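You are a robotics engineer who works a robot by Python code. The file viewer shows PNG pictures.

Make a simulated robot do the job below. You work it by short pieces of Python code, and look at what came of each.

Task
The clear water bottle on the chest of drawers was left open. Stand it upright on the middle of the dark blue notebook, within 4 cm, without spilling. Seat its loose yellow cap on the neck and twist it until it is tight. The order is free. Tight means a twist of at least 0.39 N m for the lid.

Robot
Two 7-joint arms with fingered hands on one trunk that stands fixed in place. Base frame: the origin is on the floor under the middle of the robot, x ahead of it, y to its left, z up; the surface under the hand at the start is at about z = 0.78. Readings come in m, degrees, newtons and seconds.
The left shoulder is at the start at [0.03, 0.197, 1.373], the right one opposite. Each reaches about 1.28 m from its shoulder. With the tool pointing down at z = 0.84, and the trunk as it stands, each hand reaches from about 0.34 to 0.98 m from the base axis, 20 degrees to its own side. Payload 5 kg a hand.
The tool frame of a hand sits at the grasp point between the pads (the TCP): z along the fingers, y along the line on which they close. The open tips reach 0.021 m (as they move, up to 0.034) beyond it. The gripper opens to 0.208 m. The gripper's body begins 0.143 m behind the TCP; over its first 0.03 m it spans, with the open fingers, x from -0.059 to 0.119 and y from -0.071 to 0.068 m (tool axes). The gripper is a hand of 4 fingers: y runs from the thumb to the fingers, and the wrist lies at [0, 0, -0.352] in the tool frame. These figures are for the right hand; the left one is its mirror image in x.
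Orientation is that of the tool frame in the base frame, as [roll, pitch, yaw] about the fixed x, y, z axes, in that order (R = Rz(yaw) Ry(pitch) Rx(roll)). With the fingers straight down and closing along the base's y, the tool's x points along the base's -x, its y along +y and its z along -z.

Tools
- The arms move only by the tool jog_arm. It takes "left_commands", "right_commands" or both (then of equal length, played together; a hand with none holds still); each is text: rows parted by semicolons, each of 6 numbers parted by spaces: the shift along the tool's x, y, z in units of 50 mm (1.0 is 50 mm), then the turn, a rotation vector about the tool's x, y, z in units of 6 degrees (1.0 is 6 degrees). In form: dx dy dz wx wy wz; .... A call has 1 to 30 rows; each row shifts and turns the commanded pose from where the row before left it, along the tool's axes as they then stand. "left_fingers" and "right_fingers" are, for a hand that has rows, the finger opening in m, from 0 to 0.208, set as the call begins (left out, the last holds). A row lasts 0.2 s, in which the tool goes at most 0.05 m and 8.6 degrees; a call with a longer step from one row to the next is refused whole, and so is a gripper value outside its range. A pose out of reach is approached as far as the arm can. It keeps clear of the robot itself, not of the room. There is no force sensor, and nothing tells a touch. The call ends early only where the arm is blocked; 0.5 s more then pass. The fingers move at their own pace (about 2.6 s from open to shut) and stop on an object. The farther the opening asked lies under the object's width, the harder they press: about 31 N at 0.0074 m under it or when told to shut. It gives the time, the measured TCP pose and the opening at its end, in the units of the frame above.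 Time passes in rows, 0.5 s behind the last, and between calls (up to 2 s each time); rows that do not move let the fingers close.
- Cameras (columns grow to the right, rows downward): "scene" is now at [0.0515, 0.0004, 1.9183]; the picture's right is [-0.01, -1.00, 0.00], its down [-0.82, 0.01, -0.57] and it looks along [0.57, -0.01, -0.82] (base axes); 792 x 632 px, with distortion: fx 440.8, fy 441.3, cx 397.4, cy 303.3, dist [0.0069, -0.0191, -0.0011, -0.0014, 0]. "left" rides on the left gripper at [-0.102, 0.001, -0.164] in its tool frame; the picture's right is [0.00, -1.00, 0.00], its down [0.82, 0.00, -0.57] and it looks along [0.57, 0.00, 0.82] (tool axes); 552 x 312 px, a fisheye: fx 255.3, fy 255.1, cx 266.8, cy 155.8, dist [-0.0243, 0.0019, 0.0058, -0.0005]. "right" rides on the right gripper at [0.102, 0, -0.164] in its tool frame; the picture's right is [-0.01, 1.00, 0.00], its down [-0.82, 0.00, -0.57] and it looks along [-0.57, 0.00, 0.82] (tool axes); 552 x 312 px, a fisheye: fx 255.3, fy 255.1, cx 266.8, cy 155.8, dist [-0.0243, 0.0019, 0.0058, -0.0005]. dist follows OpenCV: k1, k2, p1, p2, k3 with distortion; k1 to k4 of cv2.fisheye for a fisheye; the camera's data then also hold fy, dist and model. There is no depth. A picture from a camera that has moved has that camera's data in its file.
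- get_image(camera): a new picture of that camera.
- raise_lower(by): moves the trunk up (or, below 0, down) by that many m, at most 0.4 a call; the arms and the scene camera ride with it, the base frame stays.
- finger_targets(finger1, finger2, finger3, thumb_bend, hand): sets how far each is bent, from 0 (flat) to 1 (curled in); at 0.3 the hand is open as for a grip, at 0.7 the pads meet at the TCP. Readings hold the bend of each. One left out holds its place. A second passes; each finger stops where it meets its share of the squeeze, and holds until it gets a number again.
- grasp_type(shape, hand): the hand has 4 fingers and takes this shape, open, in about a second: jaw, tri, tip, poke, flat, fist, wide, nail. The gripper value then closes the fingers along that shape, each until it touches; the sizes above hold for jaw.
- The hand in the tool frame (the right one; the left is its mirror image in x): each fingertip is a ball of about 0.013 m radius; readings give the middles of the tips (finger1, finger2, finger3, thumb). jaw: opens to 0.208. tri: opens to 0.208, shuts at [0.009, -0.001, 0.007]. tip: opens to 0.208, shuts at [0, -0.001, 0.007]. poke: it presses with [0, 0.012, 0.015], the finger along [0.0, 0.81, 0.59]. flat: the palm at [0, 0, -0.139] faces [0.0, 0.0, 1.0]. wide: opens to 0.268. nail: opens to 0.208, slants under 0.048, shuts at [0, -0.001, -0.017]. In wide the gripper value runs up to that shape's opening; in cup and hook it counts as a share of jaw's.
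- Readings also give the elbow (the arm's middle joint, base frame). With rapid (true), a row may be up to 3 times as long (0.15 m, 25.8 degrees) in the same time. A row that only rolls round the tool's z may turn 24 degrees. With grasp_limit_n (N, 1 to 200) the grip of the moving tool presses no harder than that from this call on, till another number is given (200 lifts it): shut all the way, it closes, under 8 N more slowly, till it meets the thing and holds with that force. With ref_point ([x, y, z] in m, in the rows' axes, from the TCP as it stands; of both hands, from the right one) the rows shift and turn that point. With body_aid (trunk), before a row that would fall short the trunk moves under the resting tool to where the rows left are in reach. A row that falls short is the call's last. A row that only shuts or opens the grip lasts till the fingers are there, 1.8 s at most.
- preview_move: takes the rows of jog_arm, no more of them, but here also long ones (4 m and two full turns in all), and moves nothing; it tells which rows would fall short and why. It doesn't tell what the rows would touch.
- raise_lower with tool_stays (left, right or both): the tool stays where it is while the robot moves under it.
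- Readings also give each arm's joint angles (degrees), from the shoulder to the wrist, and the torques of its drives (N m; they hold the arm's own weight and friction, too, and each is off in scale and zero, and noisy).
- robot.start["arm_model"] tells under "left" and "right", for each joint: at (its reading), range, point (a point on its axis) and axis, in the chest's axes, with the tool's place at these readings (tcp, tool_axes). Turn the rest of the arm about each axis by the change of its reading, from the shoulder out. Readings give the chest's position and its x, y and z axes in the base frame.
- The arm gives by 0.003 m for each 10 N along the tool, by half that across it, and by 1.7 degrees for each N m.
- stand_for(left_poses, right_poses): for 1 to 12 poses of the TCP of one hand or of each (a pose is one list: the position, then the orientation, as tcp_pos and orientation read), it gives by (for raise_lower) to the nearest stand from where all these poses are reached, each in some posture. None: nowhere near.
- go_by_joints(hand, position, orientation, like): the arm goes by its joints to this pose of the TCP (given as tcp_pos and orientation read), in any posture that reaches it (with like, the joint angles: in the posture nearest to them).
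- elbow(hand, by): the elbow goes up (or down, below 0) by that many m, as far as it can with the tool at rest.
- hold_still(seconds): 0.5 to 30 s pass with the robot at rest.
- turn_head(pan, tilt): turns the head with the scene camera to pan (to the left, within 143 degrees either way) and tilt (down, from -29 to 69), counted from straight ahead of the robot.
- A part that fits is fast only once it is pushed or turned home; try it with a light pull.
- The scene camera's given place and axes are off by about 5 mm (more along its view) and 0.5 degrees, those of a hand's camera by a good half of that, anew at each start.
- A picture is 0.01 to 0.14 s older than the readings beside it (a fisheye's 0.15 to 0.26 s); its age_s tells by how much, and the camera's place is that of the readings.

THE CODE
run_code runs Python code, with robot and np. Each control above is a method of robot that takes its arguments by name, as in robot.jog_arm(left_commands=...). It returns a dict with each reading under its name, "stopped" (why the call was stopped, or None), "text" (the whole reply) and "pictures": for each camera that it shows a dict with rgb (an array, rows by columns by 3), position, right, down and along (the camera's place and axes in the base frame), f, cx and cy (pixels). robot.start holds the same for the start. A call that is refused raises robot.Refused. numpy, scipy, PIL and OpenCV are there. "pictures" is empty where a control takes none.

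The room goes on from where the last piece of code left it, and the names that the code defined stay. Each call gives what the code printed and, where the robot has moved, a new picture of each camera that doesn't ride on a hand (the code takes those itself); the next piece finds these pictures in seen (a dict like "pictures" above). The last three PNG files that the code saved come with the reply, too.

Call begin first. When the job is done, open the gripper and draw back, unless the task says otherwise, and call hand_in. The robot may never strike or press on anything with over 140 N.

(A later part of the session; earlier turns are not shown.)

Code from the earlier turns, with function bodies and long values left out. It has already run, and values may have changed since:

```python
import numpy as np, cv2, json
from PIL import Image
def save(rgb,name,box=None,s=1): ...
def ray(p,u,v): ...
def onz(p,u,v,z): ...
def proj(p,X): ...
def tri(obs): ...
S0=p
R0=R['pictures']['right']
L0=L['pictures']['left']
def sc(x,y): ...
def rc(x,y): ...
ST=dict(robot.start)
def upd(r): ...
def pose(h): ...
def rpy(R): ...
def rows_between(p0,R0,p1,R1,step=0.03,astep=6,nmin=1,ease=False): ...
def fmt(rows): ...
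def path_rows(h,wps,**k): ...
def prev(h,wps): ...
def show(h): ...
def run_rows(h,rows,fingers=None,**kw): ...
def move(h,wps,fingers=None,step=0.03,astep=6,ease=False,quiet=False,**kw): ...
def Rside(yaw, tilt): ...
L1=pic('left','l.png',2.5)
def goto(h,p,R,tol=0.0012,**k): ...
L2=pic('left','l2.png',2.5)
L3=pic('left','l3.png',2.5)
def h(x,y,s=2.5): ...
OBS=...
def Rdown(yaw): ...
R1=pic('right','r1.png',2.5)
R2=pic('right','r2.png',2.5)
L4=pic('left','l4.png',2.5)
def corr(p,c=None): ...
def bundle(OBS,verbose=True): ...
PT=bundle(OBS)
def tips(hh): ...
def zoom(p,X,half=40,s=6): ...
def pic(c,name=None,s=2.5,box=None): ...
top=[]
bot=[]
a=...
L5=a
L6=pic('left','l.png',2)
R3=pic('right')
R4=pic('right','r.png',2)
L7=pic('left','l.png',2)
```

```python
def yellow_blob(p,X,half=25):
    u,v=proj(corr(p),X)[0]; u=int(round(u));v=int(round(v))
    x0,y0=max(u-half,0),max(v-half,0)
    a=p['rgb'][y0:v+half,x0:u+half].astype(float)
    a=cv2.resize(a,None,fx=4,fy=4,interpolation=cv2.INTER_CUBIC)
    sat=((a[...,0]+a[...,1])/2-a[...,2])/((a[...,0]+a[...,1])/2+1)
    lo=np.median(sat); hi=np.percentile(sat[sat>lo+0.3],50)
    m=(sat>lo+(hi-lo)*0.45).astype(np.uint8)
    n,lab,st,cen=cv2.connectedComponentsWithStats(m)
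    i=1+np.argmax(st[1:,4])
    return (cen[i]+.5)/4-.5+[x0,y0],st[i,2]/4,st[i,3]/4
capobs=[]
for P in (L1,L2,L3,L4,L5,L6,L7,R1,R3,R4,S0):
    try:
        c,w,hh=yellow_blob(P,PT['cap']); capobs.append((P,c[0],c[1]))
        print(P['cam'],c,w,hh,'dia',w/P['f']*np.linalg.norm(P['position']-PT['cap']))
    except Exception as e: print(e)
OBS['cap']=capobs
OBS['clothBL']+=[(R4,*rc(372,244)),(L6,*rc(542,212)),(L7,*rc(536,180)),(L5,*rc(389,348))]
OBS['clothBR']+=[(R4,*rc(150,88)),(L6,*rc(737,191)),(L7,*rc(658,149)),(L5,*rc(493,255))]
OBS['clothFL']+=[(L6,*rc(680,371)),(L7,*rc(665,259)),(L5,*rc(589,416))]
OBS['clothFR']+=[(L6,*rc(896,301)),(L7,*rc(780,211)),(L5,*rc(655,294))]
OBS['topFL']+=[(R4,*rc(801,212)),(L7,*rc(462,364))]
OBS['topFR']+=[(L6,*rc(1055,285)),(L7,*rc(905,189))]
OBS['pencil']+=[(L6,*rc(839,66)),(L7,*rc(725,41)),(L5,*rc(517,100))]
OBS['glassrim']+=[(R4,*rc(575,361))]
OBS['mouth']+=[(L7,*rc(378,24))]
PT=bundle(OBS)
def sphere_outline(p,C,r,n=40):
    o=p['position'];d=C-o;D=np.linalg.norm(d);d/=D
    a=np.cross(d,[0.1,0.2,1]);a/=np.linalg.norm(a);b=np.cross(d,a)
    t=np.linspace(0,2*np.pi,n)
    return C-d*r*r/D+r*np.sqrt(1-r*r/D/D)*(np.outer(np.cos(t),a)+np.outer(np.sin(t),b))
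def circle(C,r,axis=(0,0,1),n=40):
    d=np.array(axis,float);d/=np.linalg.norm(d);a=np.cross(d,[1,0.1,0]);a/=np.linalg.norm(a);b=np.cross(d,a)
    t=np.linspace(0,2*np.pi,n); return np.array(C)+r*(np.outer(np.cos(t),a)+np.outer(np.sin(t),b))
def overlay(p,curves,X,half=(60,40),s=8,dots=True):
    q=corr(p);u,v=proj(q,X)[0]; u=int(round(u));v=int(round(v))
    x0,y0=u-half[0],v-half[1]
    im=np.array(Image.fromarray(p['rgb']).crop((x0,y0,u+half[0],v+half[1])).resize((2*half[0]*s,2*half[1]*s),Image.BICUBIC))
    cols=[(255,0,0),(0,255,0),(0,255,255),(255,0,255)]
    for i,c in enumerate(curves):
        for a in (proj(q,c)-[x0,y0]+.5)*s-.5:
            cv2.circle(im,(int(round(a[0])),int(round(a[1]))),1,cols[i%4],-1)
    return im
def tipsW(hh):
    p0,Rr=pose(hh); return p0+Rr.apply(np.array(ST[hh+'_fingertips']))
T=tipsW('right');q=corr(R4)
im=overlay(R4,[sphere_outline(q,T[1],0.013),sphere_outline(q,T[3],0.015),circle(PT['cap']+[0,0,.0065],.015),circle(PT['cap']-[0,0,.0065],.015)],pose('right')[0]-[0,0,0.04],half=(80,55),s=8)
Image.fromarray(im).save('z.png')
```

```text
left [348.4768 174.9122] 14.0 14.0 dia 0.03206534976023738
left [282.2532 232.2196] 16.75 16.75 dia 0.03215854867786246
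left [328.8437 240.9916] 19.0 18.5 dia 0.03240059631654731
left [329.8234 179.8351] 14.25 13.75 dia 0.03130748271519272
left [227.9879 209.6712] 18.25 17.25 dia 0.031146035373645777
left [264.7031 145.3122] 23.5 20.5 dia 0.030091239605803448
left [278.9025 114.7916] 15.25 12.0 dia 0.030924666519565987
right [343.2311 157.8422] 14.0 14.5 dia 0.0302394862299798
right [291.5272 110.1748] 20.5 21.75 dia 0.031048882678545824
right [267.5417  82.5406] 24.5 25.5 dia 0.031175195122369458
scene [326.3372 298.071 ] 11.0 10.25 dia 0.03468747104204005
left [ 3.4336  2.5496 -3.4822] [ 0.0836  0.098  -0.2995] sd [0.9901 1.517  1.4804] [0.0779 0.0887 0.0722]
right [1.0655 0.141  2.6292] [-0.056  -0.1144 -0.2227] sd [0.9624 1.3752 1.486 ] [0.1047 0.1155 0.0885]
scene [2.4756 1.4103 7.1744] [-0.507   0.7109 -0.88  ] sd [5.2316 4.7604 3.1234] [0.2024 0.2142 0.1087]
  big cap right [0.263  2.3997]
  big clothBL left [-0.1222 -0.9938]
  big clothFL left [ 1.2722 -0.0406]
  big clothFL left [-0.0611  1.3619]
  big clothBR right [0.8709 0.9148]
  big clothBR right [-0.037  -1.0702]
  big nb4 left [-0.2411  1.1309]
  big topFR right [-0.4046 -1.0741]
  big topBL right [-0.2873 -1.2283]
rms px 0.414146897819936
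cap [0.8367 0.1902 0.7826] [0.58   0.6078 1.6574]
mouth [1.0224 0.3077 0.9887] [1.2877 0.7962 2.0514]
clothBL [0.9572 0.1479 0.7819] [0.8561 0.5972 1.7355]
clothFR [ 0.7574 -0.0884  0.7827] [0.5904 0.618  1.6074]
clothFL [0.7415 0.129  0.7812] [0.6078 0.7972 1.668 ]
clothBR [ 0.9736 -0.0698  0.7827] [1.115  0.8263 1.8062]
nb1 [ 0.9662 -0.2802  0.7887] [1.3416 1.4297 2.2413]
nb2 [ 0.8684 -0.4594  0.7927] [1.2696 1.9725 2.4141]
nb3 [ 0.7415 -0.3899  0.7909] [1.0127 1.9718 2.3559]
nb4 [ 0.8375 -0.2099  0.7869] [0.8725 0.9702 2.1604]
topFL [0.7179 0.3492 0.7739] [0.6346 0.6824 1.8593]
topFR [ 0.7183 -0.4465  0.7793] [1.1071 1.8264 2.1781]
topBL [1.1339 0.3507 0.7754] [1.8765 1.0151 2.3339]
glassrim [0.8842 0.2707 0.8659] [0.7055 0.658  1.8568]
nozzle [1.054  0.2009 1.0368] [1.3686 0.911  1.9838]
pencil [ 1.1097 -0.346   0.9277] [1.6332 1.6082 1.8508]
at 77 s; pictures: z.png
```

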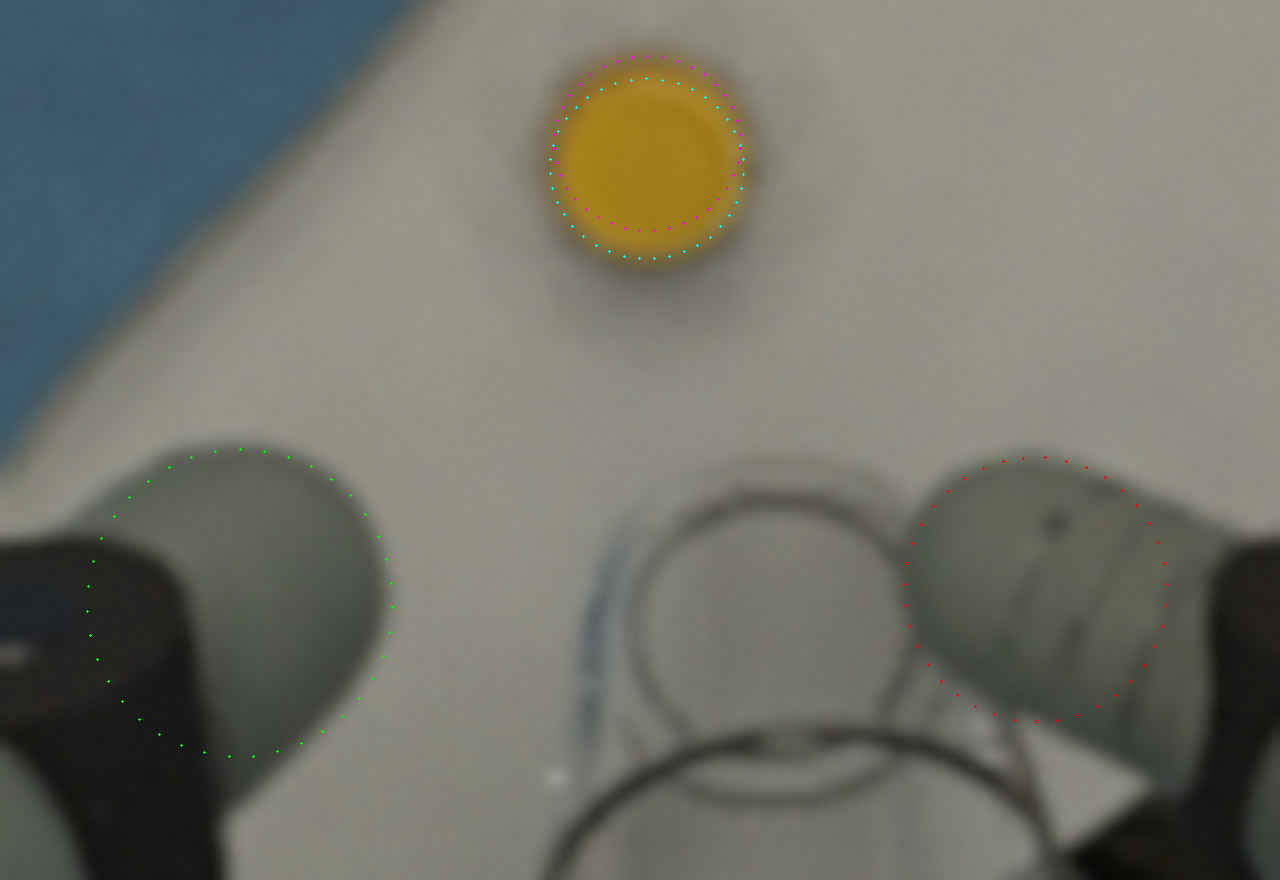

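```python
OBS['cap']=[o for o in OBS['cap'] if o[0] is not R3]
goto('right',[0.8367,0.190,0.86],Rdown(225),fingers=0.042,step=0.02)
print(tips('right'))
goto('right',[0.8367,0.190,0.82],Rdown(225),step=0.01)
upd(robot.hold_still(seconds=0.5)); show('right'); print(tips('right'))
def view_tips(extra=[],X=None,name='z.png',hr=(60,40),hl=(40,27)):
    a=pic('right');b=pic('left');T=tipsW('right');ims=[]
    X=pose('right')[0]-[0,0,0.012] if X is None else X
    for P,hf,s in((a,hr,8),(b,hl,int(round(8*hr[0]/hl[0])))):
        q=corr(P)
        ims.append(overlay(P,[np.vstack([sphere_outline(q,T[1],0.013),sphere_outline(q,T[3],0.015)])]+extra,X,half=hf,s=s))
    H=min(i.shape[0] for i in ims)
    Image.fromarray(np.hstack([i[:H] for i in ims])).save(name)
    return a,b
R5,L8=view_tips([circle(PT['cap']+[0,0,.0065],.015),circle(PT['cap']-[0,0,.0065],.015)])
save(R5['rgb'],'r.png',None,2)
```

```text
right [0.836, 0.1904, 0.8593] [180.0, 0.3, -135.0] gap 0.0426 q [-16.3, 79.1, 23.4, 42.8, -43.4, 73.6, -94.4] tq [-25.29, -67.69, 8.61, -12.47, 0.16, 0.68, -0.16] elbow [0.4855, -0.0736, 1.3061] chest [0.0038, 0.0033, 1.2057]
([[0.0369, 0.1643, -0.0202], [0.0, 0.0328, 0.0081], [-0.036, 0.1638, -0.0201], [-0.0002, -0.0358, 0.0057]], [0.0, 0.62, 0.0, 0.62], 0.0426)
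right [0.8363, 0.1899, 0.8198] [-179.8, 0.1, -135.1] gap 0.0426 q [-16.0, 81.7, 22.4, 41.9, -43.7, 71.6, -94.4] tq [-24.94, -69.47, 6.88, -12.35, -0.01, 0.58, 0.03] elbow [0.4868, -0.0643, 1.2871] chest [0.0037, 0.0033, 1.2057]
right [0.836, 0.1894, 0.8194] [-179.9, 0.1, -135.1] gap 0.0426 q [-15.9, 81.7, 22.4, 42.1, -43.7, 71.6, -94.4] tq [-24.19, -68.61, 7.8, -12.69, -0.2, 0.79, -0.25] elbow [0.4886, -0.067, 1.2832] chest [0.0038, 0.0033, 1.2057]
([[0.0369, 0.1643, -0.0202], [0.0, 0.0328, 0.0081], [-0.036, 0.1638, -0.0201], [-0.0002, -0.0358, 0.0057]], [0.0, 0.62, 0.0, 0.62], 0.0426)
at 82 s; pictures: scene, z.png, r.png
```

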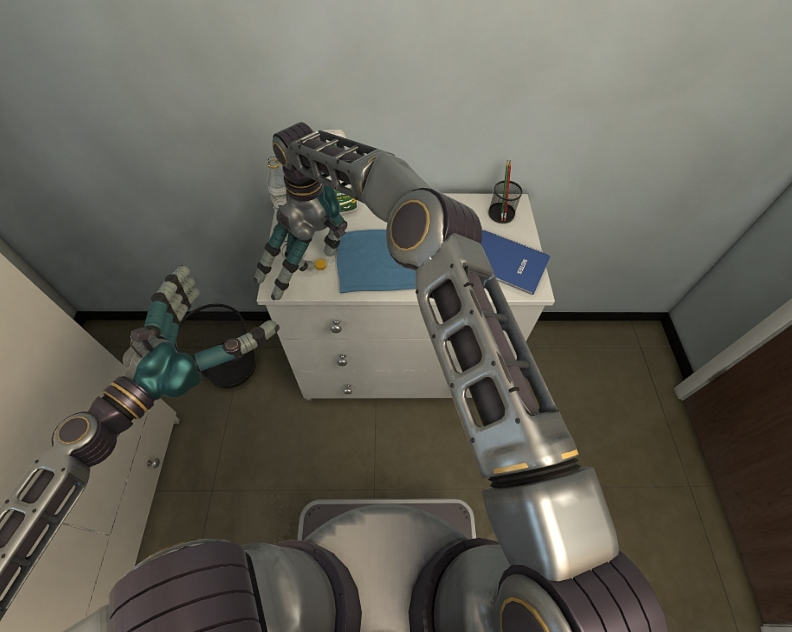

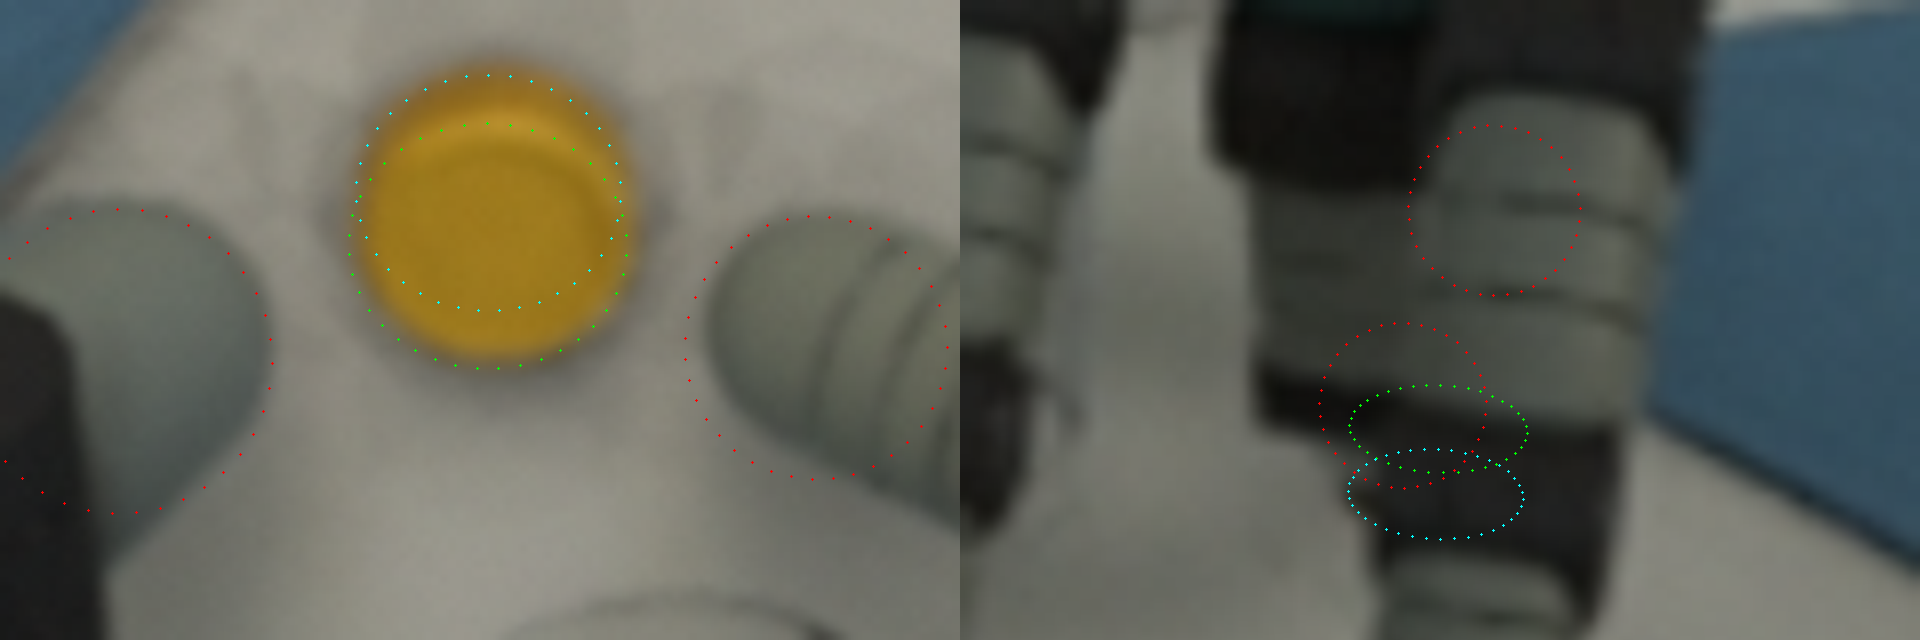

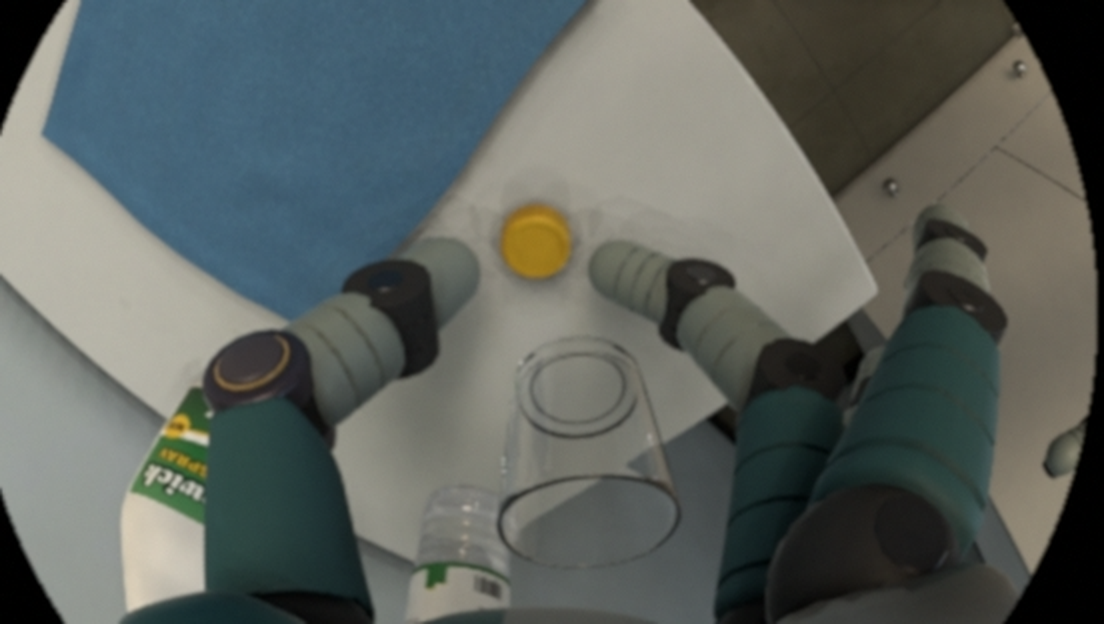

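```python
def nudge(hh,dW=(0,0,0),rotW=(0,0,0),n=1,**kw):
    p0,Rr=pose(hh); d=Rr.inv().apply(np.array(dW,float))/0.05/n; w=Rr.inv().apply(np.array(rotW,float))/6/n
    return run_rows(hh,[list(d)+list(w)]*n,**kw)
def line(hh): print(ST[hh+'_tcp_pos'],ST[hh+'_orientation'],'tq',ST[hh+'_joint torques'],'tips',ST[hh+'_fingertips'][1],ST[hh+'_fingertips'][3],'gap',ST[hh+'_finger_gap'])
nudge('right',[0,0.0012,-0.012],n=3); line('right')
for i in range(5):
    nudge('right',[0,0,-0.002]); line('right')
    if ST['right_tcp_pos'][2]<0.7995: break
upd(robot.hold_still(seconds=0.5)); line('right')
R6,_=view_tips([circle(PT['cap']+[0,0,.0065],.015),circle(PT['cap']-[0,0,.0065],.015)])
```

```text
[0.835, 0.1913, 0.8079] [-179.9, 0.0, -135.1] tq [-23.37, -69.07, 7.91, -11.74, 0.15, 0.51, -0.03] tips [0.0, 0.0328, 0.0081] [-0.0002, -0.0358, 0.0057] gap 0.0426
[0.8357, 0.1901, 0.8056] [-179.9, 0.0, -135.1] tq [-24.39, -69.37, 6.32, -12.72, -0.02, 0.68, -0.03] tips [0.0, 0.0328, 0.0081] [-0.0002, -0.0358, 0.0057] gap 0.0426
[0.8364, 0.19, 0.8032] [-179.9, 0.0, -135.1] tq [-24.55, -69.21, 5.89, -11.78, 0.04, 0.51, 0.05] tips [0.0, 0.0328, 0.0081] [-0.0002, -0.0358, 0.0057] gap 0.0426
[0.8362, 0.1902, 0.8029] [-179.8, 0.1, -135.1] tq [-25.24, -64.2, 8.36, -10.81, 0.13, 0.07, -0.31] tips [0.0, 0.0328, 0.0081] [-0.0002, -0.0358, 0.0057] gap 0.0426
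[0.8362, 0.1905, 0.8029] [-179.6, -0.1, -135.1] tq [-21.94, -63.14, 7.08, -10.02, 0.05, -0.36, -0.01] tips [-0.0003, 0.0344, 0.0076] [-0.0002, -0.0358, 0.0057] gap 0.0429
[0.8362, 0.1905, 0.8028] [-179.6, 0.0, -135.1] tq [-21.85, -60.52, 6.81, -10.03, 0.02, 0.01, -0.12] tips [0.0004, 0.0332, 0.0072] [-0.0002, -0.0358, 0.0057] gap 0.0427
[0.8359, 0.1912, 0.8029] [-179.7, 0.0, -135.1] tq [-22.25, -60.26, 6.22, -9.57, 0.1, -0.15, 0.01] tips [0.0004, 0.0332, 0.0072] [-0.0002, -0.0358, 0.0057] gap 0.0421
at 86 s; pictures: scene, z.png
```

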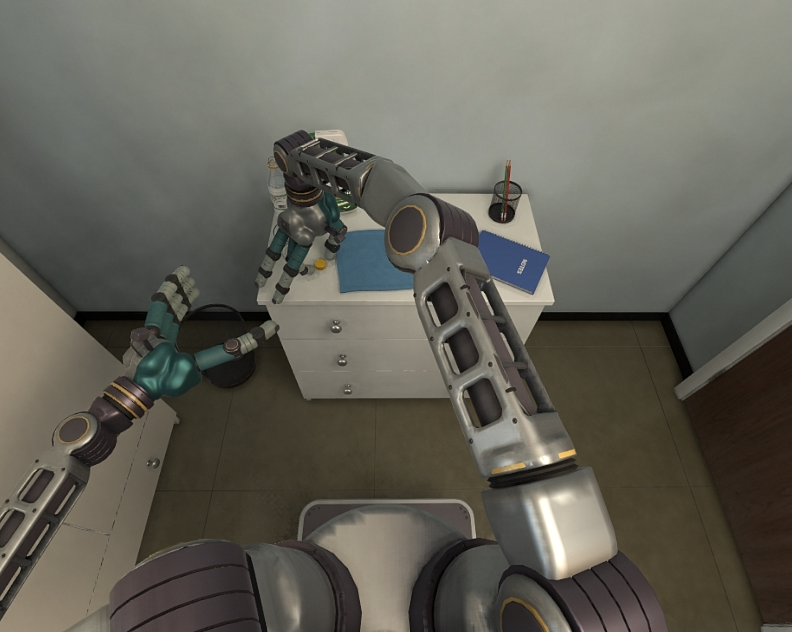

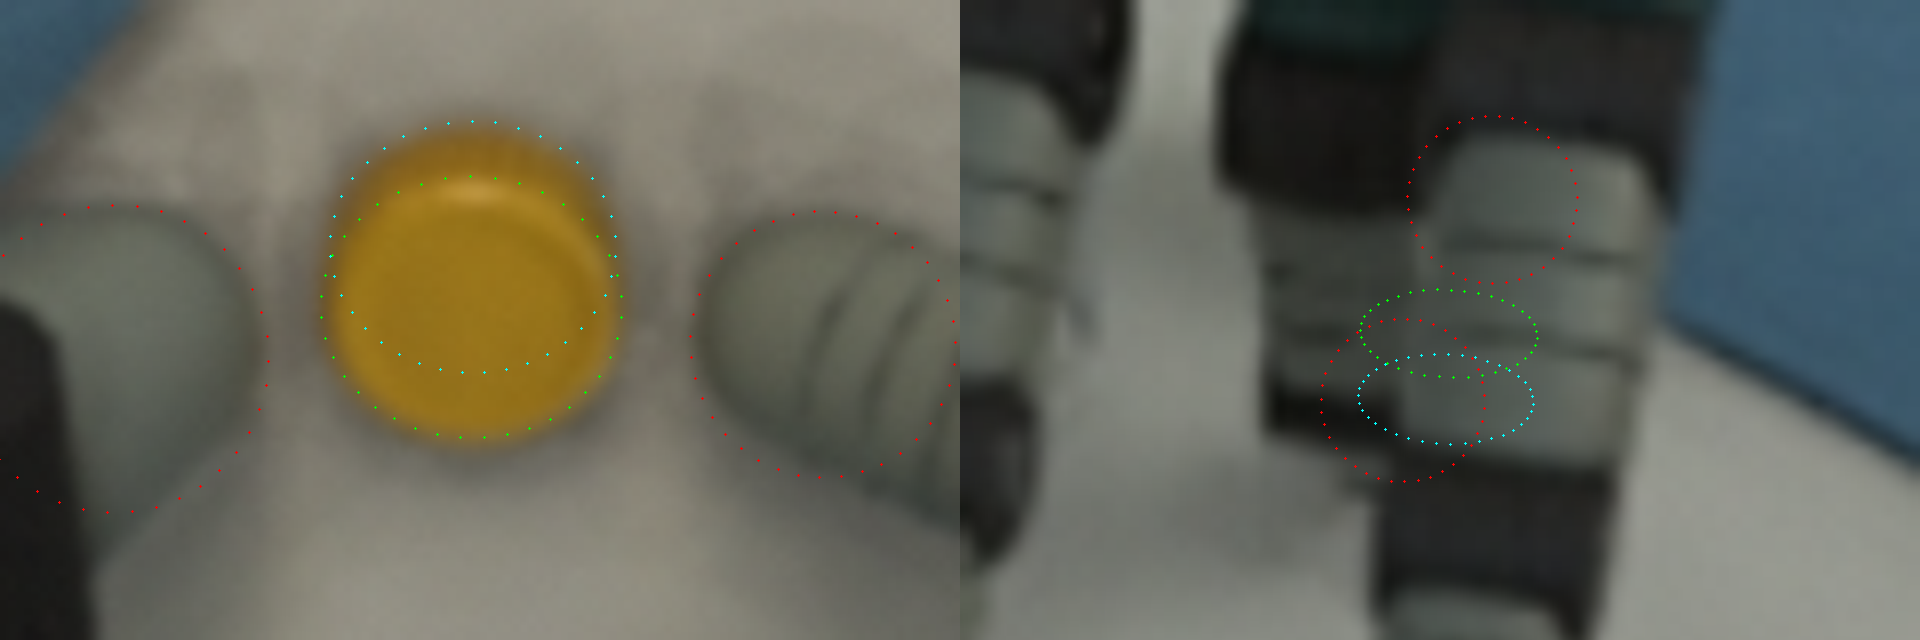

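```python
nudge('right',[0,0,0.005]); line('right')
W=[([0.56,0.33,0.93],Rside(-25,0)),([0.57,0.12,0.92],Rside(-20,0)),([0.63,0.07,0.87],Rside(-20,0))]
r=prev('left',W)
if 'every row is in reach' in r['text']:
    move('left',W)
    upd(robot.hold_still(seconds=0.5)); line('right')
    R7,L9=view_tips([circle(PT['cap']+[0,0,.0065],.015),circle(PT['cap']-[0,0,.0065],.015)])
    save(L9['rgb'],'l.png',None,2)
```

```text
[0.8357, 0.1917, 0.8034] [-179.7, -0.2, -135.1] tq [-23.62, -65.84, 6.33, -10.56, 0.21, 0.29, -0.23] tips [0.0, 0.0339, 0.0087] [0.0003, -0.0368, 0.0065] gap 0.0408
every row is in reach
left fingertips at the last pose, as now bent (base frame): [[0.675, 0.177, 0.905], [0.675, 0.177, 0.868], [0.675, 0.177, 0.831], [0.591, -0.043, 0.868]]
left [0.6269, 0.0684, 0.8708] [-25.9, 89.9, -45.8] gap 0.2078 q [91.0, 107.0, 44.1, 136.2, -54.5, -40.1, -3.0] tq [-8.52, -15.06, 16.06, 22.72, -3.84, 0.29, 0.36] elbow [0.0533, 0.5624, 0.8959] chest [0.0038, 0.0025, 1.2057]
[0.8365, 0.1901, 0.8031] [-179.7, 0.0, -135.1] tq [-25.22, -64.92, 7.24, -10.24, -0.05, 0.44, -0.03] tips [0.0002, 0.0344, 0.0084] [-0.0004, -0.0364, 0.0063] gap 0.0435
at 90 s; pictures: scene, z.png, l.png
```

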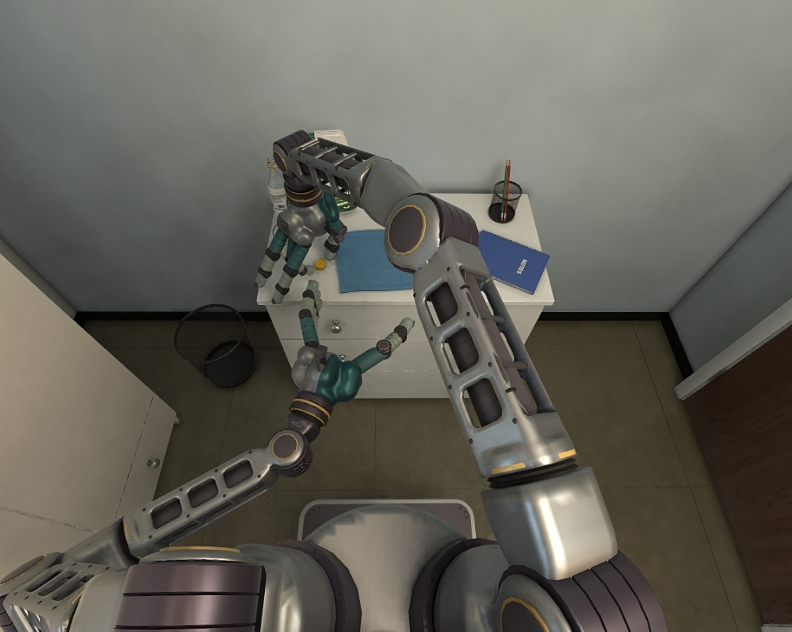

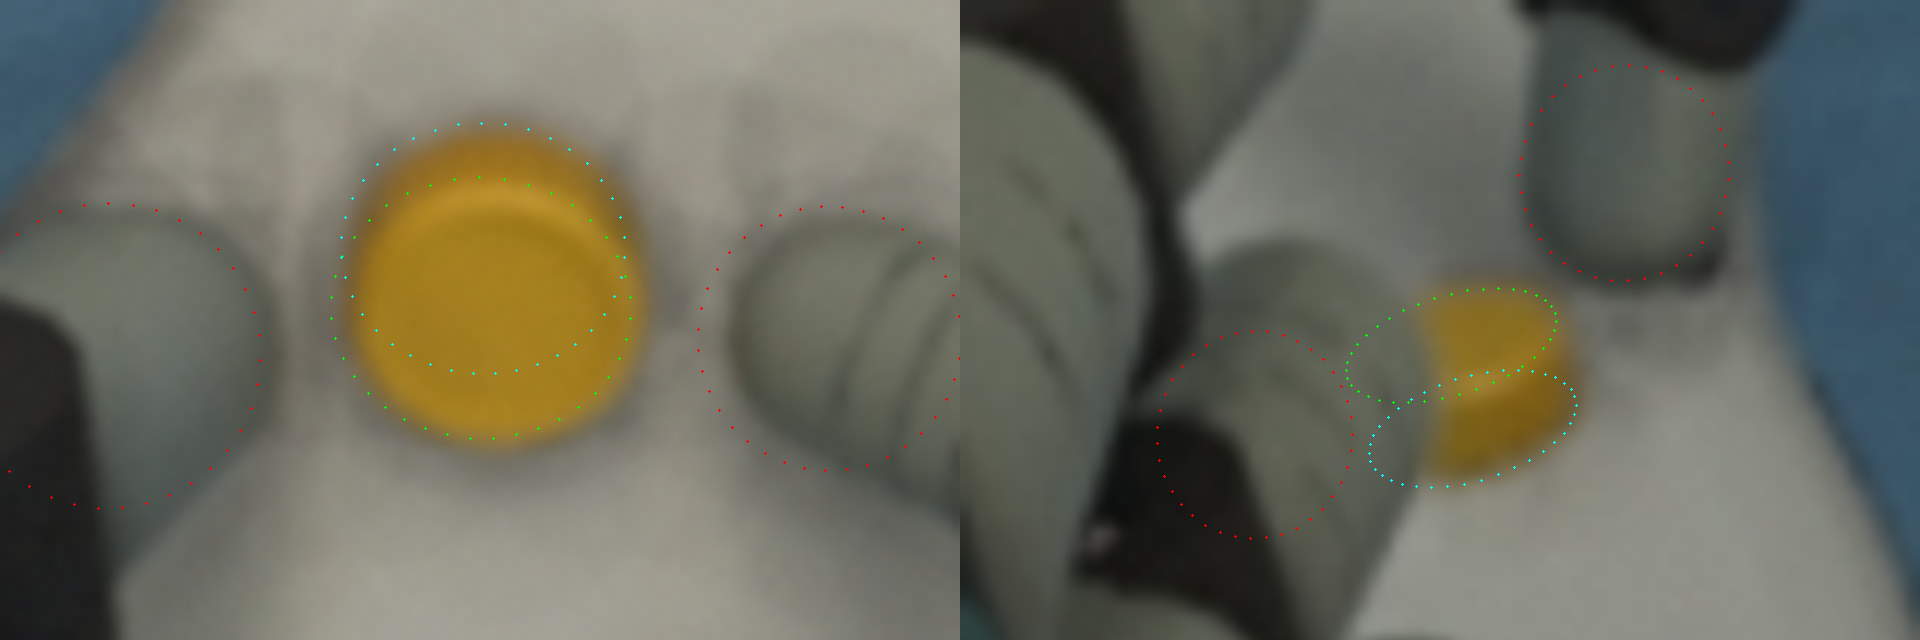

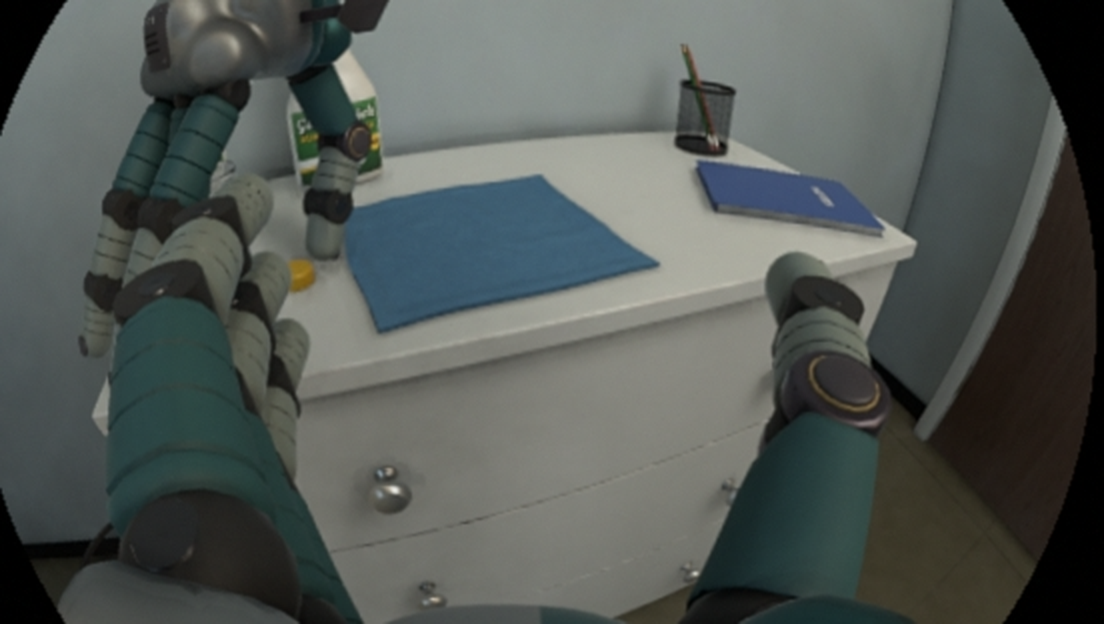

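```python
goto('left',[0.62,0.09,0.90],Rside(-15,-10))
move('right',[([0.836,0.19,0.90],None)],step=0.02)
goto('right',[0.80,0.05,0.98],Rdown(165),fingers=0.032)
goto('left',[0.72,0.072,0.895],Rside(-15,-10))
ims=[];NP=[]
for sh in('tip','nail'):
    if sh=='nail':
        goto('right',[0.80,0.05,1.03],Rdown(165))
        upd(robot.grasp_type(shape=sh,hand='right'))
        upd(robot.jog_arm(right_commands='0 0 0 0 0 0',right_fingers=0.032)); upd(robot.hold_still(seconds=1.0))
        goto('right',[0.80,0.05,0.96],Rdown(165))
    upd(robot.hold_still(seconds=0.7)); print(tips('right'))
    b=pic('left');T=tipsW('right');q=corr(b);NP.append((b,T))
    ims.append(overlay(b,[np.vstack([sphere_outline(q,T[1],0.013),sphere_outline(q,T[3],0.015)])],(T[1]+T[3])/2,half=(70,32),s=10))
Image.fromarray(np.vstack(ims)).save('z.png')
```

```text
left [0.621, 0.0906, 0.8981] [-1.2, 80.1, -16.1] gap 0.2078 q [88.9, 106.4, 39.4, 133.3, -74.2, -49.9, 11.9] tq [-7.73, -16.43, 15.64, 24.08, -4.31, -1.09, 0.21] elbow [0.0665, 0.5602, 0.8932] chest [0.004, 0.0023, 1.205]
right [0.8356, 0.1905, 0.9013] [180.0, 0.0, -135.1] gap 0.0417 q [-17.7, 76.7, 22.7, 42.2, -41.7, 76.3, -94.8] tq [-25.59, -69.76, 8.53, -12.93, 0.15, 0.46, -0.18] elbow [0.4779, -0.0675, 1.3283] chest [0.0043, 0.0023, 1.2049]
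right [0.8022, 0.0482, 0.9811] [180.0, -0.2, 164.7] gap 0.0313 q [-12.2, 55.9, 14.2, 66.9, -32.7, 69.2, -38.9] tq [-23.98, -61.43, 8.61, -13.72, 0.07, 0.22, -0.08] elbow [0.4378, -0.1864, 1.4589] chest [0.0044, 0.0024, 1.2038]
left [0.7179, 0.0708, 0.8951] [-1.0, 80.2, -15.9] gap 0.2078 q [74.2, 104.7, 45.9, 123.8, -65.7, -54.4, 15.4] tq [-11.8, -21.11, 20.61, 19.45, -4.41, -1.45, 0.25] elbow [0.1833, 0.5514, 0.921] chest [0.0053, 0.0026, 1.2062]
([[0.0372, 0.1625, -0.0181], [-0.0002, 0.0282, 0.0081], [-0.0367, 0.1637, -0.0192], [-0.0002, -0.0314, 0.006]], [0.0, 0.64, 0.0, 0.64], 0.0313)
right [0.8003, 0.05, 1.0308] [-179.8, 0.5, 164.8] gap 0.0313 q [-13.5, 53.4, 14.5, 65.7, -32.0, 72.7, -39.3] tq [-22.19, -62.01, 7.68, -14.85, 0.2, 0.17, -0.12] elbow [0.4262, -0.1831, 1.4777] chest [0.0053, 0.0026, 1.2062]
right [0.7992, 0.0521, 0.9605] [179.9, 0.1, 164.9] gap 0.0322 q [-11.4, 56.7, 14.9, 68.6, -34.2, 67.1, -37.7] tq [-23.13, -61.22, 7.38, -12.28, 0.06, 0.31, 0.08] elbow [0.4435, -0.1868, 1.4531] chest [0.0051, 0.0004, 1.205]
([[0.0372, 0.1613, -0.0158], [0.0001, 0.0287, -0.0148], [-0.0373, 0.1638, -0.0198], [-0.0008, -0.0324, -0.0181]], [0.01, 0.69, 0.0, 0.54], 0.0322)
at 114 s; pictures: scene, z.png
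```

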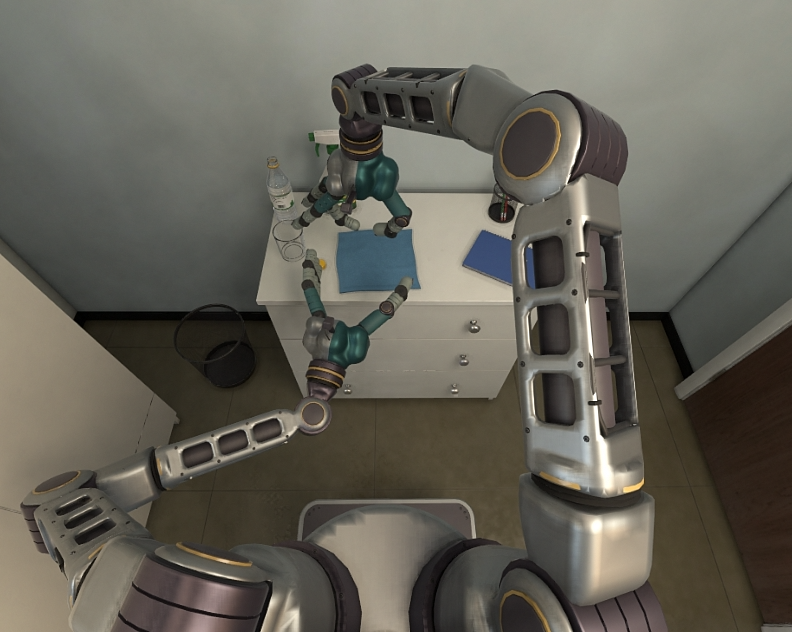

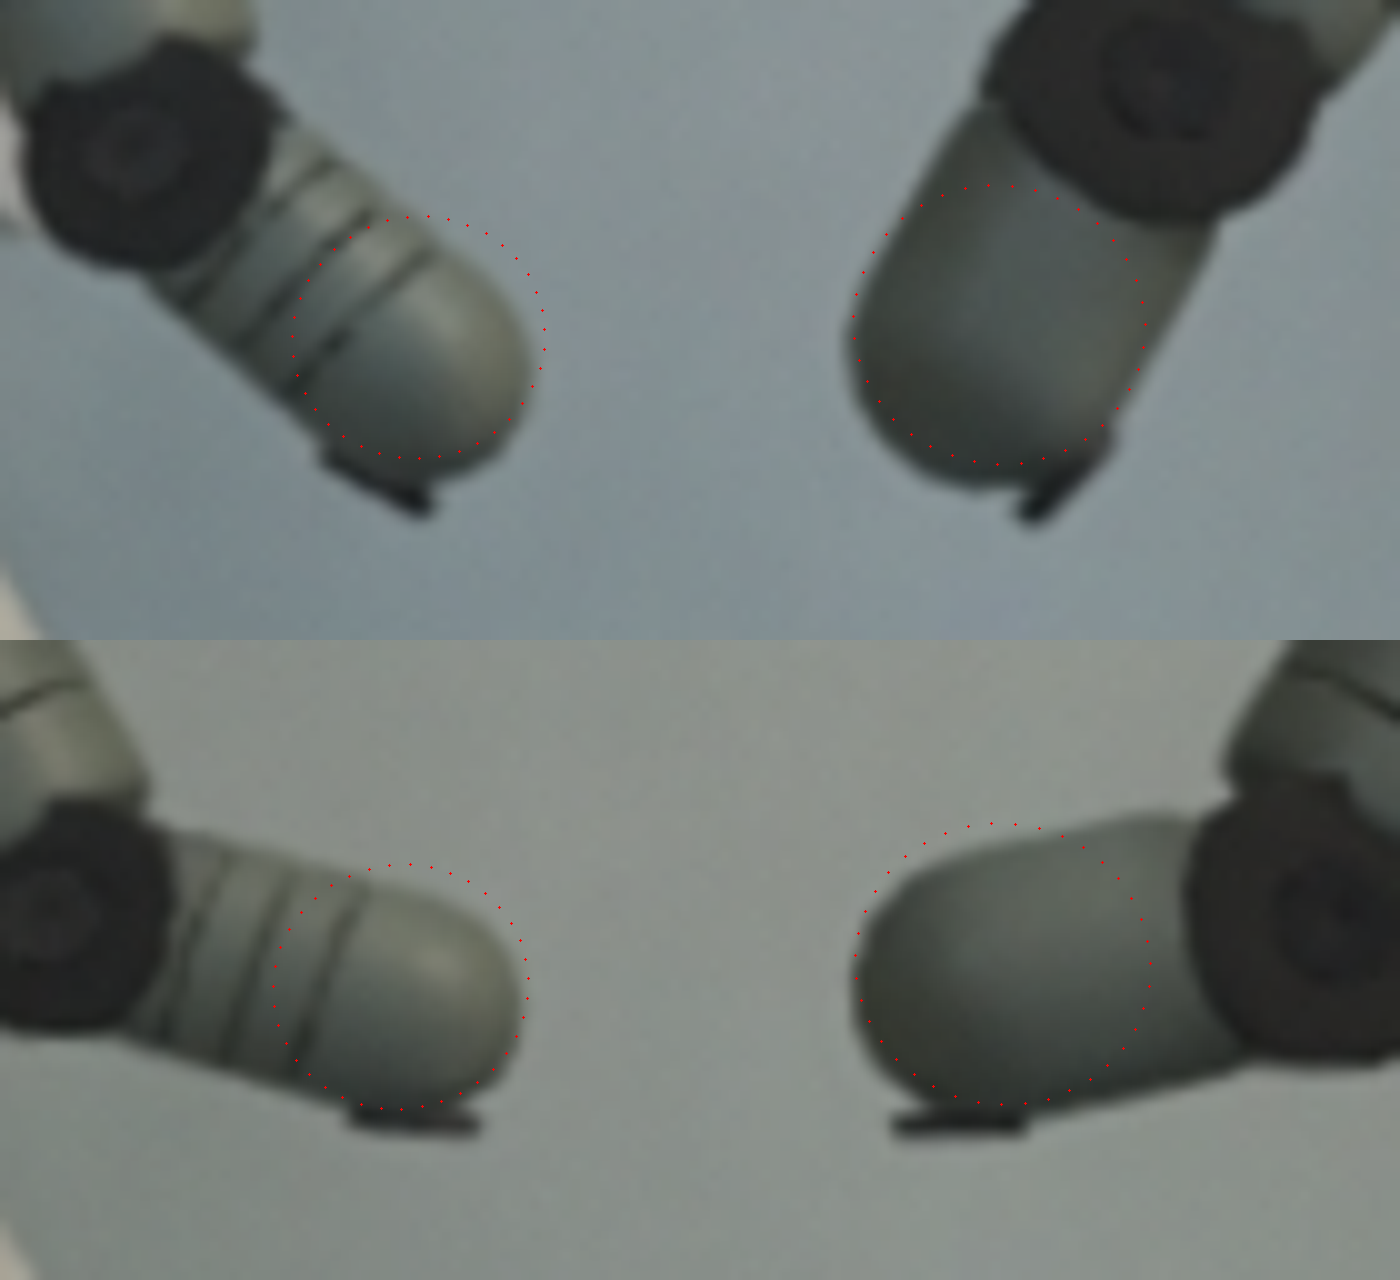

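```python
move('left',[([0.60,0.04,0.89],Rside(-15,0))])
goto('right',[0.82,0.12,0.96],Rdown(240),fingers=0.042)
goto('right',[0.8367,0.190,0.92],Rdown(240),step=0.02)
goto('right',[0.8367,0.190,0.80],Rdown(240),step=0.015)
upd(robot.hold_still(seconds=0.5)); line('right')
# nominal mounts, in the tool frame, averaged
def mount(Ps):
    ps=[];Ms=[]
    for P in Ps:
        p0,Rr=P['tool']; ps.append(Rr.inv().apply(P['position']-p0)); Ms.append(Rr.inv().as_matrix()@np.stack([P['right'],P['down'],P['along']],1))
    U,_,Vt=np.linalg.svd(np.mean(Ms,0)); print(np.mean(ps,0),np.std(ps,0)); return np.mean(ps,0),U@Vt
MT={'right':mount([R0,R1,R2,R4,R5,R6,R7]),'left':mount([L0,L1,L2,L3,L4,L6,L7,L9])}
print(MT)
def toolcam(P):
    q=dict(P); q['position']=MT[P['cam']][0]; q['right'],q['down'],q['along']=MT[P['cam']][1].T; return q
CAP=np.array([0.8367,0.190,0.7845])
R8,L10=view_tips([circle(CAP+[0,0,.0065],.015),circle(CAP-[0,0,.0065],.015)],X=CAP+[0,0,0.015])
save(R8['rgb'],'r.png',None,2)
```

```text
left [0.5997, 0.039, 0.8885] [100.2, 89.9, 85.5] gap 0.2078 q [77.7, 103.9, 36.3, 140.3, -56.0, -64.7, -1.7] tq [-9.51, -18.18, 15.93, 20.8, -5.15, 0.17, 0.38] elbow [0.1507, 0.5603, 0.9163] chest [0.0048, 0.0003, 1.205]
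right [0.8194, 0.1202, 0.9596] [-180.0, 0.0, -119.9] gap 0.0385 q [-11.3, 66.0, 26.9, 56.3, -44.4, 75.7, -108.0] tq [-25.0, -64.33, 9.46, -11.59, 0.05, 0.64, 0.0] elbow [0.4685, -0.1505, 1.395] chest [0.0048, 0.0006, 1.205]
right [0.837, 0.1894, 0.9199] [-179.9, -0.1, -119.9] gap 0.0385 q [-17.3, 76.7, 25.9, 40.6, -44.3, 79.1, -109.9] tq [-25.67, -66.96, 7.1, -12.14, 0.08, 0.81, -0.11] elbow [0.4767, -0.0716, 1.3307] chest [0.0048, 0.0008, 1.2051]
right [0.8365, 0.19, 0.7991] [-179.9, 0.0, -119.9] gap 0.0385 q [-14.8, 83.8, 25.5, 41.0, -47.4, 71.7, -108.9] tq [-24.13, -69.81, 6.79, -11.83, -0.12, 0.56, 0.02] elbow [0.4895, -0.0683, 1.2686] chest [0.0053, 0.0027, 1.2058]
[0.8367, 0.1898, 0.7989] [-179.9, 0.0, -119.9] tq [-24.74, -69.66, 7.66, -11.1, 0.01, 0.65, -0.1] tips [0.0004, 0.0335, -0.0151] [-0.0001, -0.0361, -0.0174] gap 0.0385
[ 0.1022  0.0004 -0.1654] [0.0008 0.0008 0.0007]
[-0.1017  0.0009 -0.1652] [0.0009 0.0008 0.0007]
{'right': (array([ 0.1022,  0.0004, -0.1654]), array([[-0.0041, -0.8203, -0.5719],
       [ 1.    , -0.0035, -0.0022],
       [-0.0001, -0.5719,  0.8204]])), 'left': (array([-0.1017,  0.0009, -0.1652]), array([[-0.0048,  0.821 ,  0.5709],
       [-1.    , -0.0034, -0.0035],
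       [-0.001 , -0.5709,  0.821 ]]))}
at 122 s; pictures: scene, z.png, r.png
```

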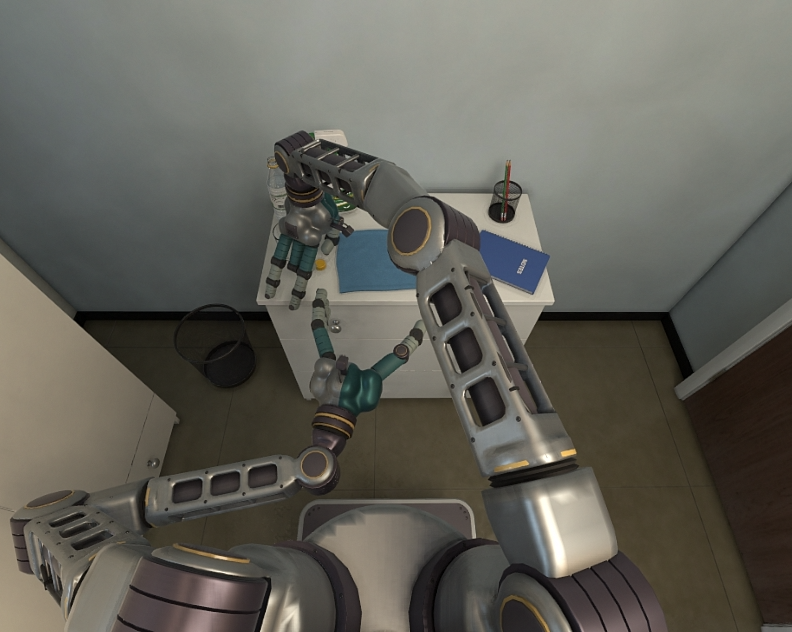

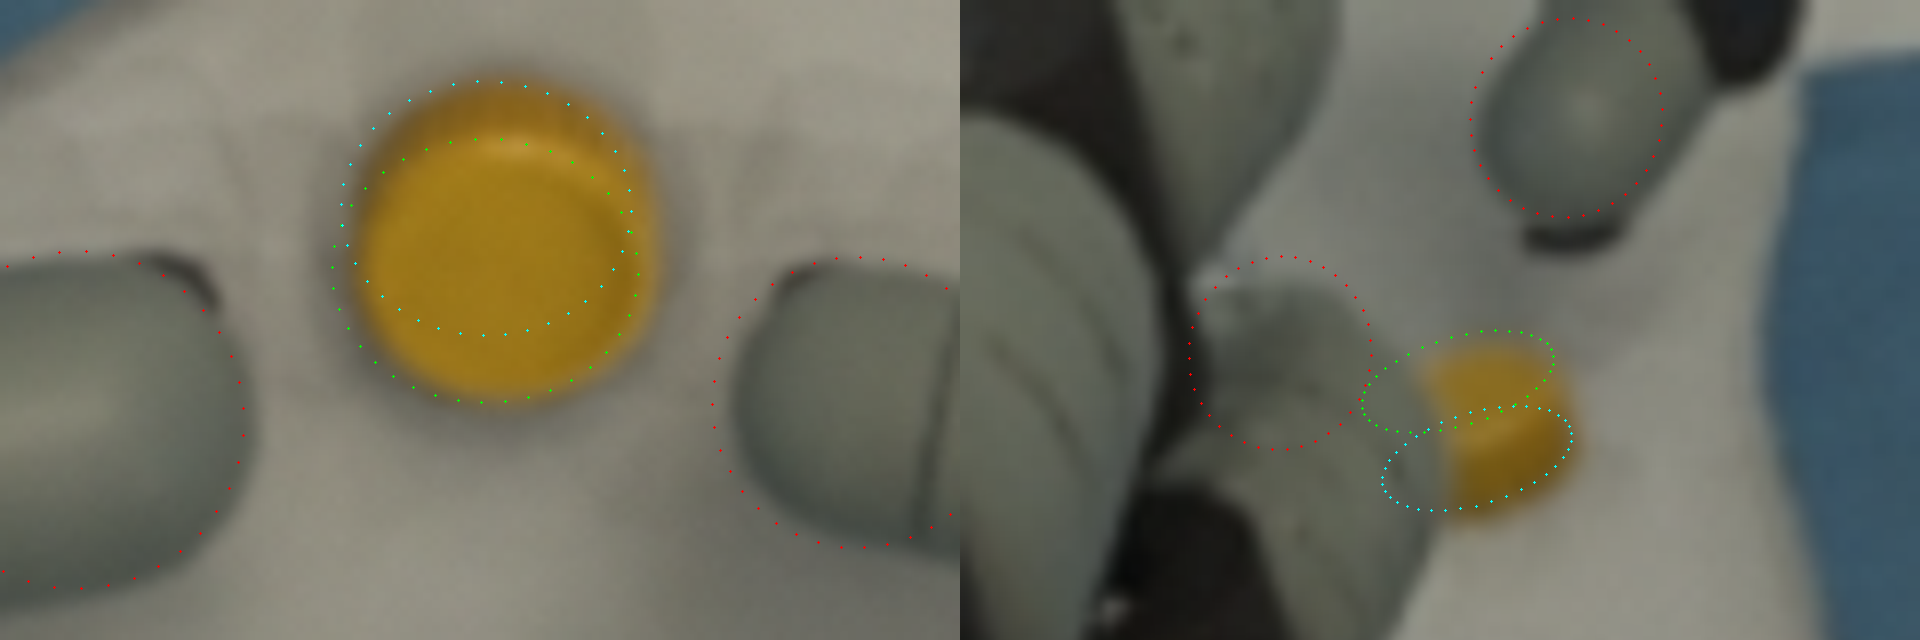

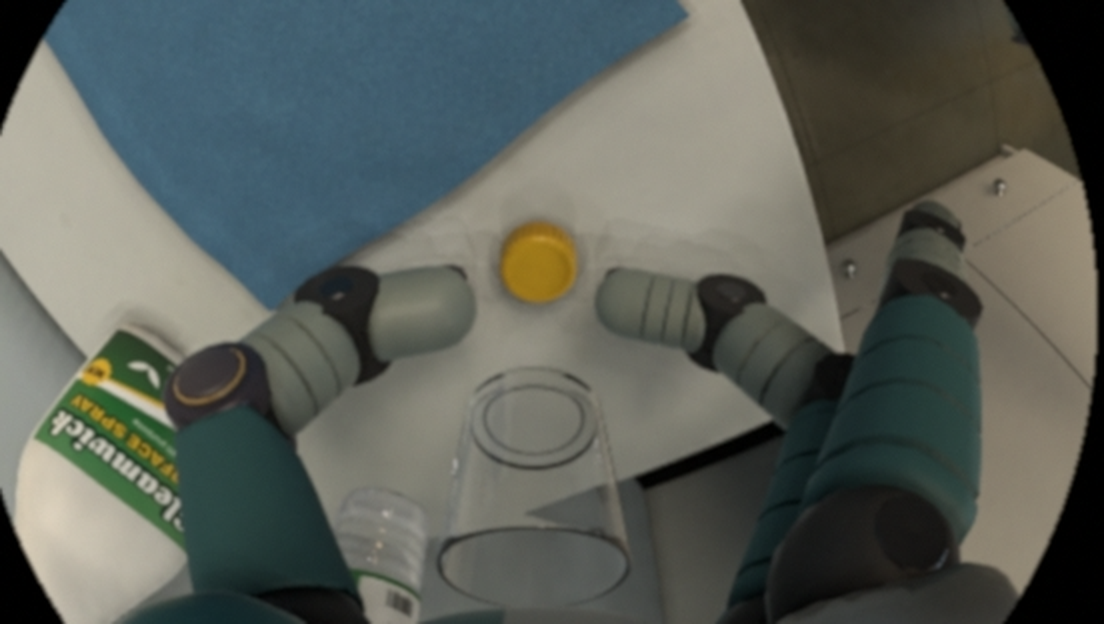

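```python
yv=pose('right')[1].apply([0,1,0])
nudge('right',np.array([0,0,-0.015])+0.001*yv,n=4); line('right')
base=ST['right_joint torques'][1]
for i in range(7):
    z0=ST['right_tcp_pos'][2]
    nudge('right',[0,0,-0.0015]); line('right')
    if ST['right_joint torques'][1]>-66.3: break
upd(robot.hold_still(seconds=0.5)); line('right')
def view_tool(extra=[],X=(0,0,-0.012),half=(60,40),s=8,P=None):
    P=pic('right') if P is None else P
    Q=toolcam(P);q=corr(Q);T=np.array(ST['right_fingertips'])
    return overlay(Q,[np.vstack([sphere_outline(q,T[1],0.013),sphere_outline(q,T[3],0.015)])]+extra,np.array(X),half,s),P
zt=ST['right_tcp_pos'][2]-0.778
im,R9=view_tool([circle([0,0,zt-0.013],.015),circle([0,0,zt],.015)],s=10)
Image.fromarray(im).save('z.png')
```

```text
[0.8349, 0.1912, 0.7839] [180.0, -0.1, -119.9] tq [-24.03, -69.87, 5.71, -11.01, -0.16, 0.66, 0.03] tips [0.0004, 0.0335, -0.0151] [-0.0001, -0.0361, -0.0174] gap 0.0385
[0.835, 0.1906, 0.7832] [-179.9, -0.1, -119.9] tq [-23.99, -69.77, 8.72, -12.37, 0.11, 0.51, -0.2] tips [0.0004, 0.0335, -0.0151] [-0.0001, -0.0361, -0.0174] gap 0.0385
[0.8339, 0.191, 0.7814] [180.0, -0.1, -119.7] tq [-25.64, -69.0, 7.59, -9.71, -0.23, 0.79, -0.03] tips [0.0004, 0.0335, -0.0151] [-0.0001, -0.0361, -0.0174] gap 0.0385
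[0.8361, 0.1916, 0.7794] [-179.9, -0.2, -119.9] tq [-25.07, -68.77, 8.89, -11.04, -0.01, 0.78, -0.15] tips [0.0004, 0.0335, -0.0151] [-0.0001, -0.0361, -0.0174] gap 0.0385
[0.8346, 0.1906, 0.7787] [-179.9, -0.1, -119.8] tq [-25.51, -67.91, 8.02, -11.59, -0.05, 0.58, -0.15] tips [0.0004, 0.0335, -0.0151] [-0.0001, -0.0361, -0.0174] gap 0.0385
[0.8352, 0.1904, 0.7772] [-179.9, -0.1, -119.9] tq [-25.6, -67.87, 6.97, -9.91, -0.06, 0.94, -0.01] tips [-0.0004, 0.0331, -0.0158] [-0.0001, -0.0361, -0.0174] gap 0.0387
[0.8349, 0.1905, 0.7767] [-179.9, 0.0, -119.9] tq [-24.26, -64.56, 6.18, -10.14, -0.01, 1.16, -0.12] tips [-0.0004, 0.0331, -0.0158] [-0.0002, -0.0369, -0.0185] gap 0.042
[0.8348, 0.1917, 0.7768] [-179.7, 0.0, -119.8] tq [-24.33, -63.68, 6.57, -10.6, 0.36, 1.3, 0.11] tips [-0.0004, 0.0331, -0.0158] [-0.0002, -0.0369, -0.0185] gap 0.0423
at 127 s; pictures: scene, z.png
```

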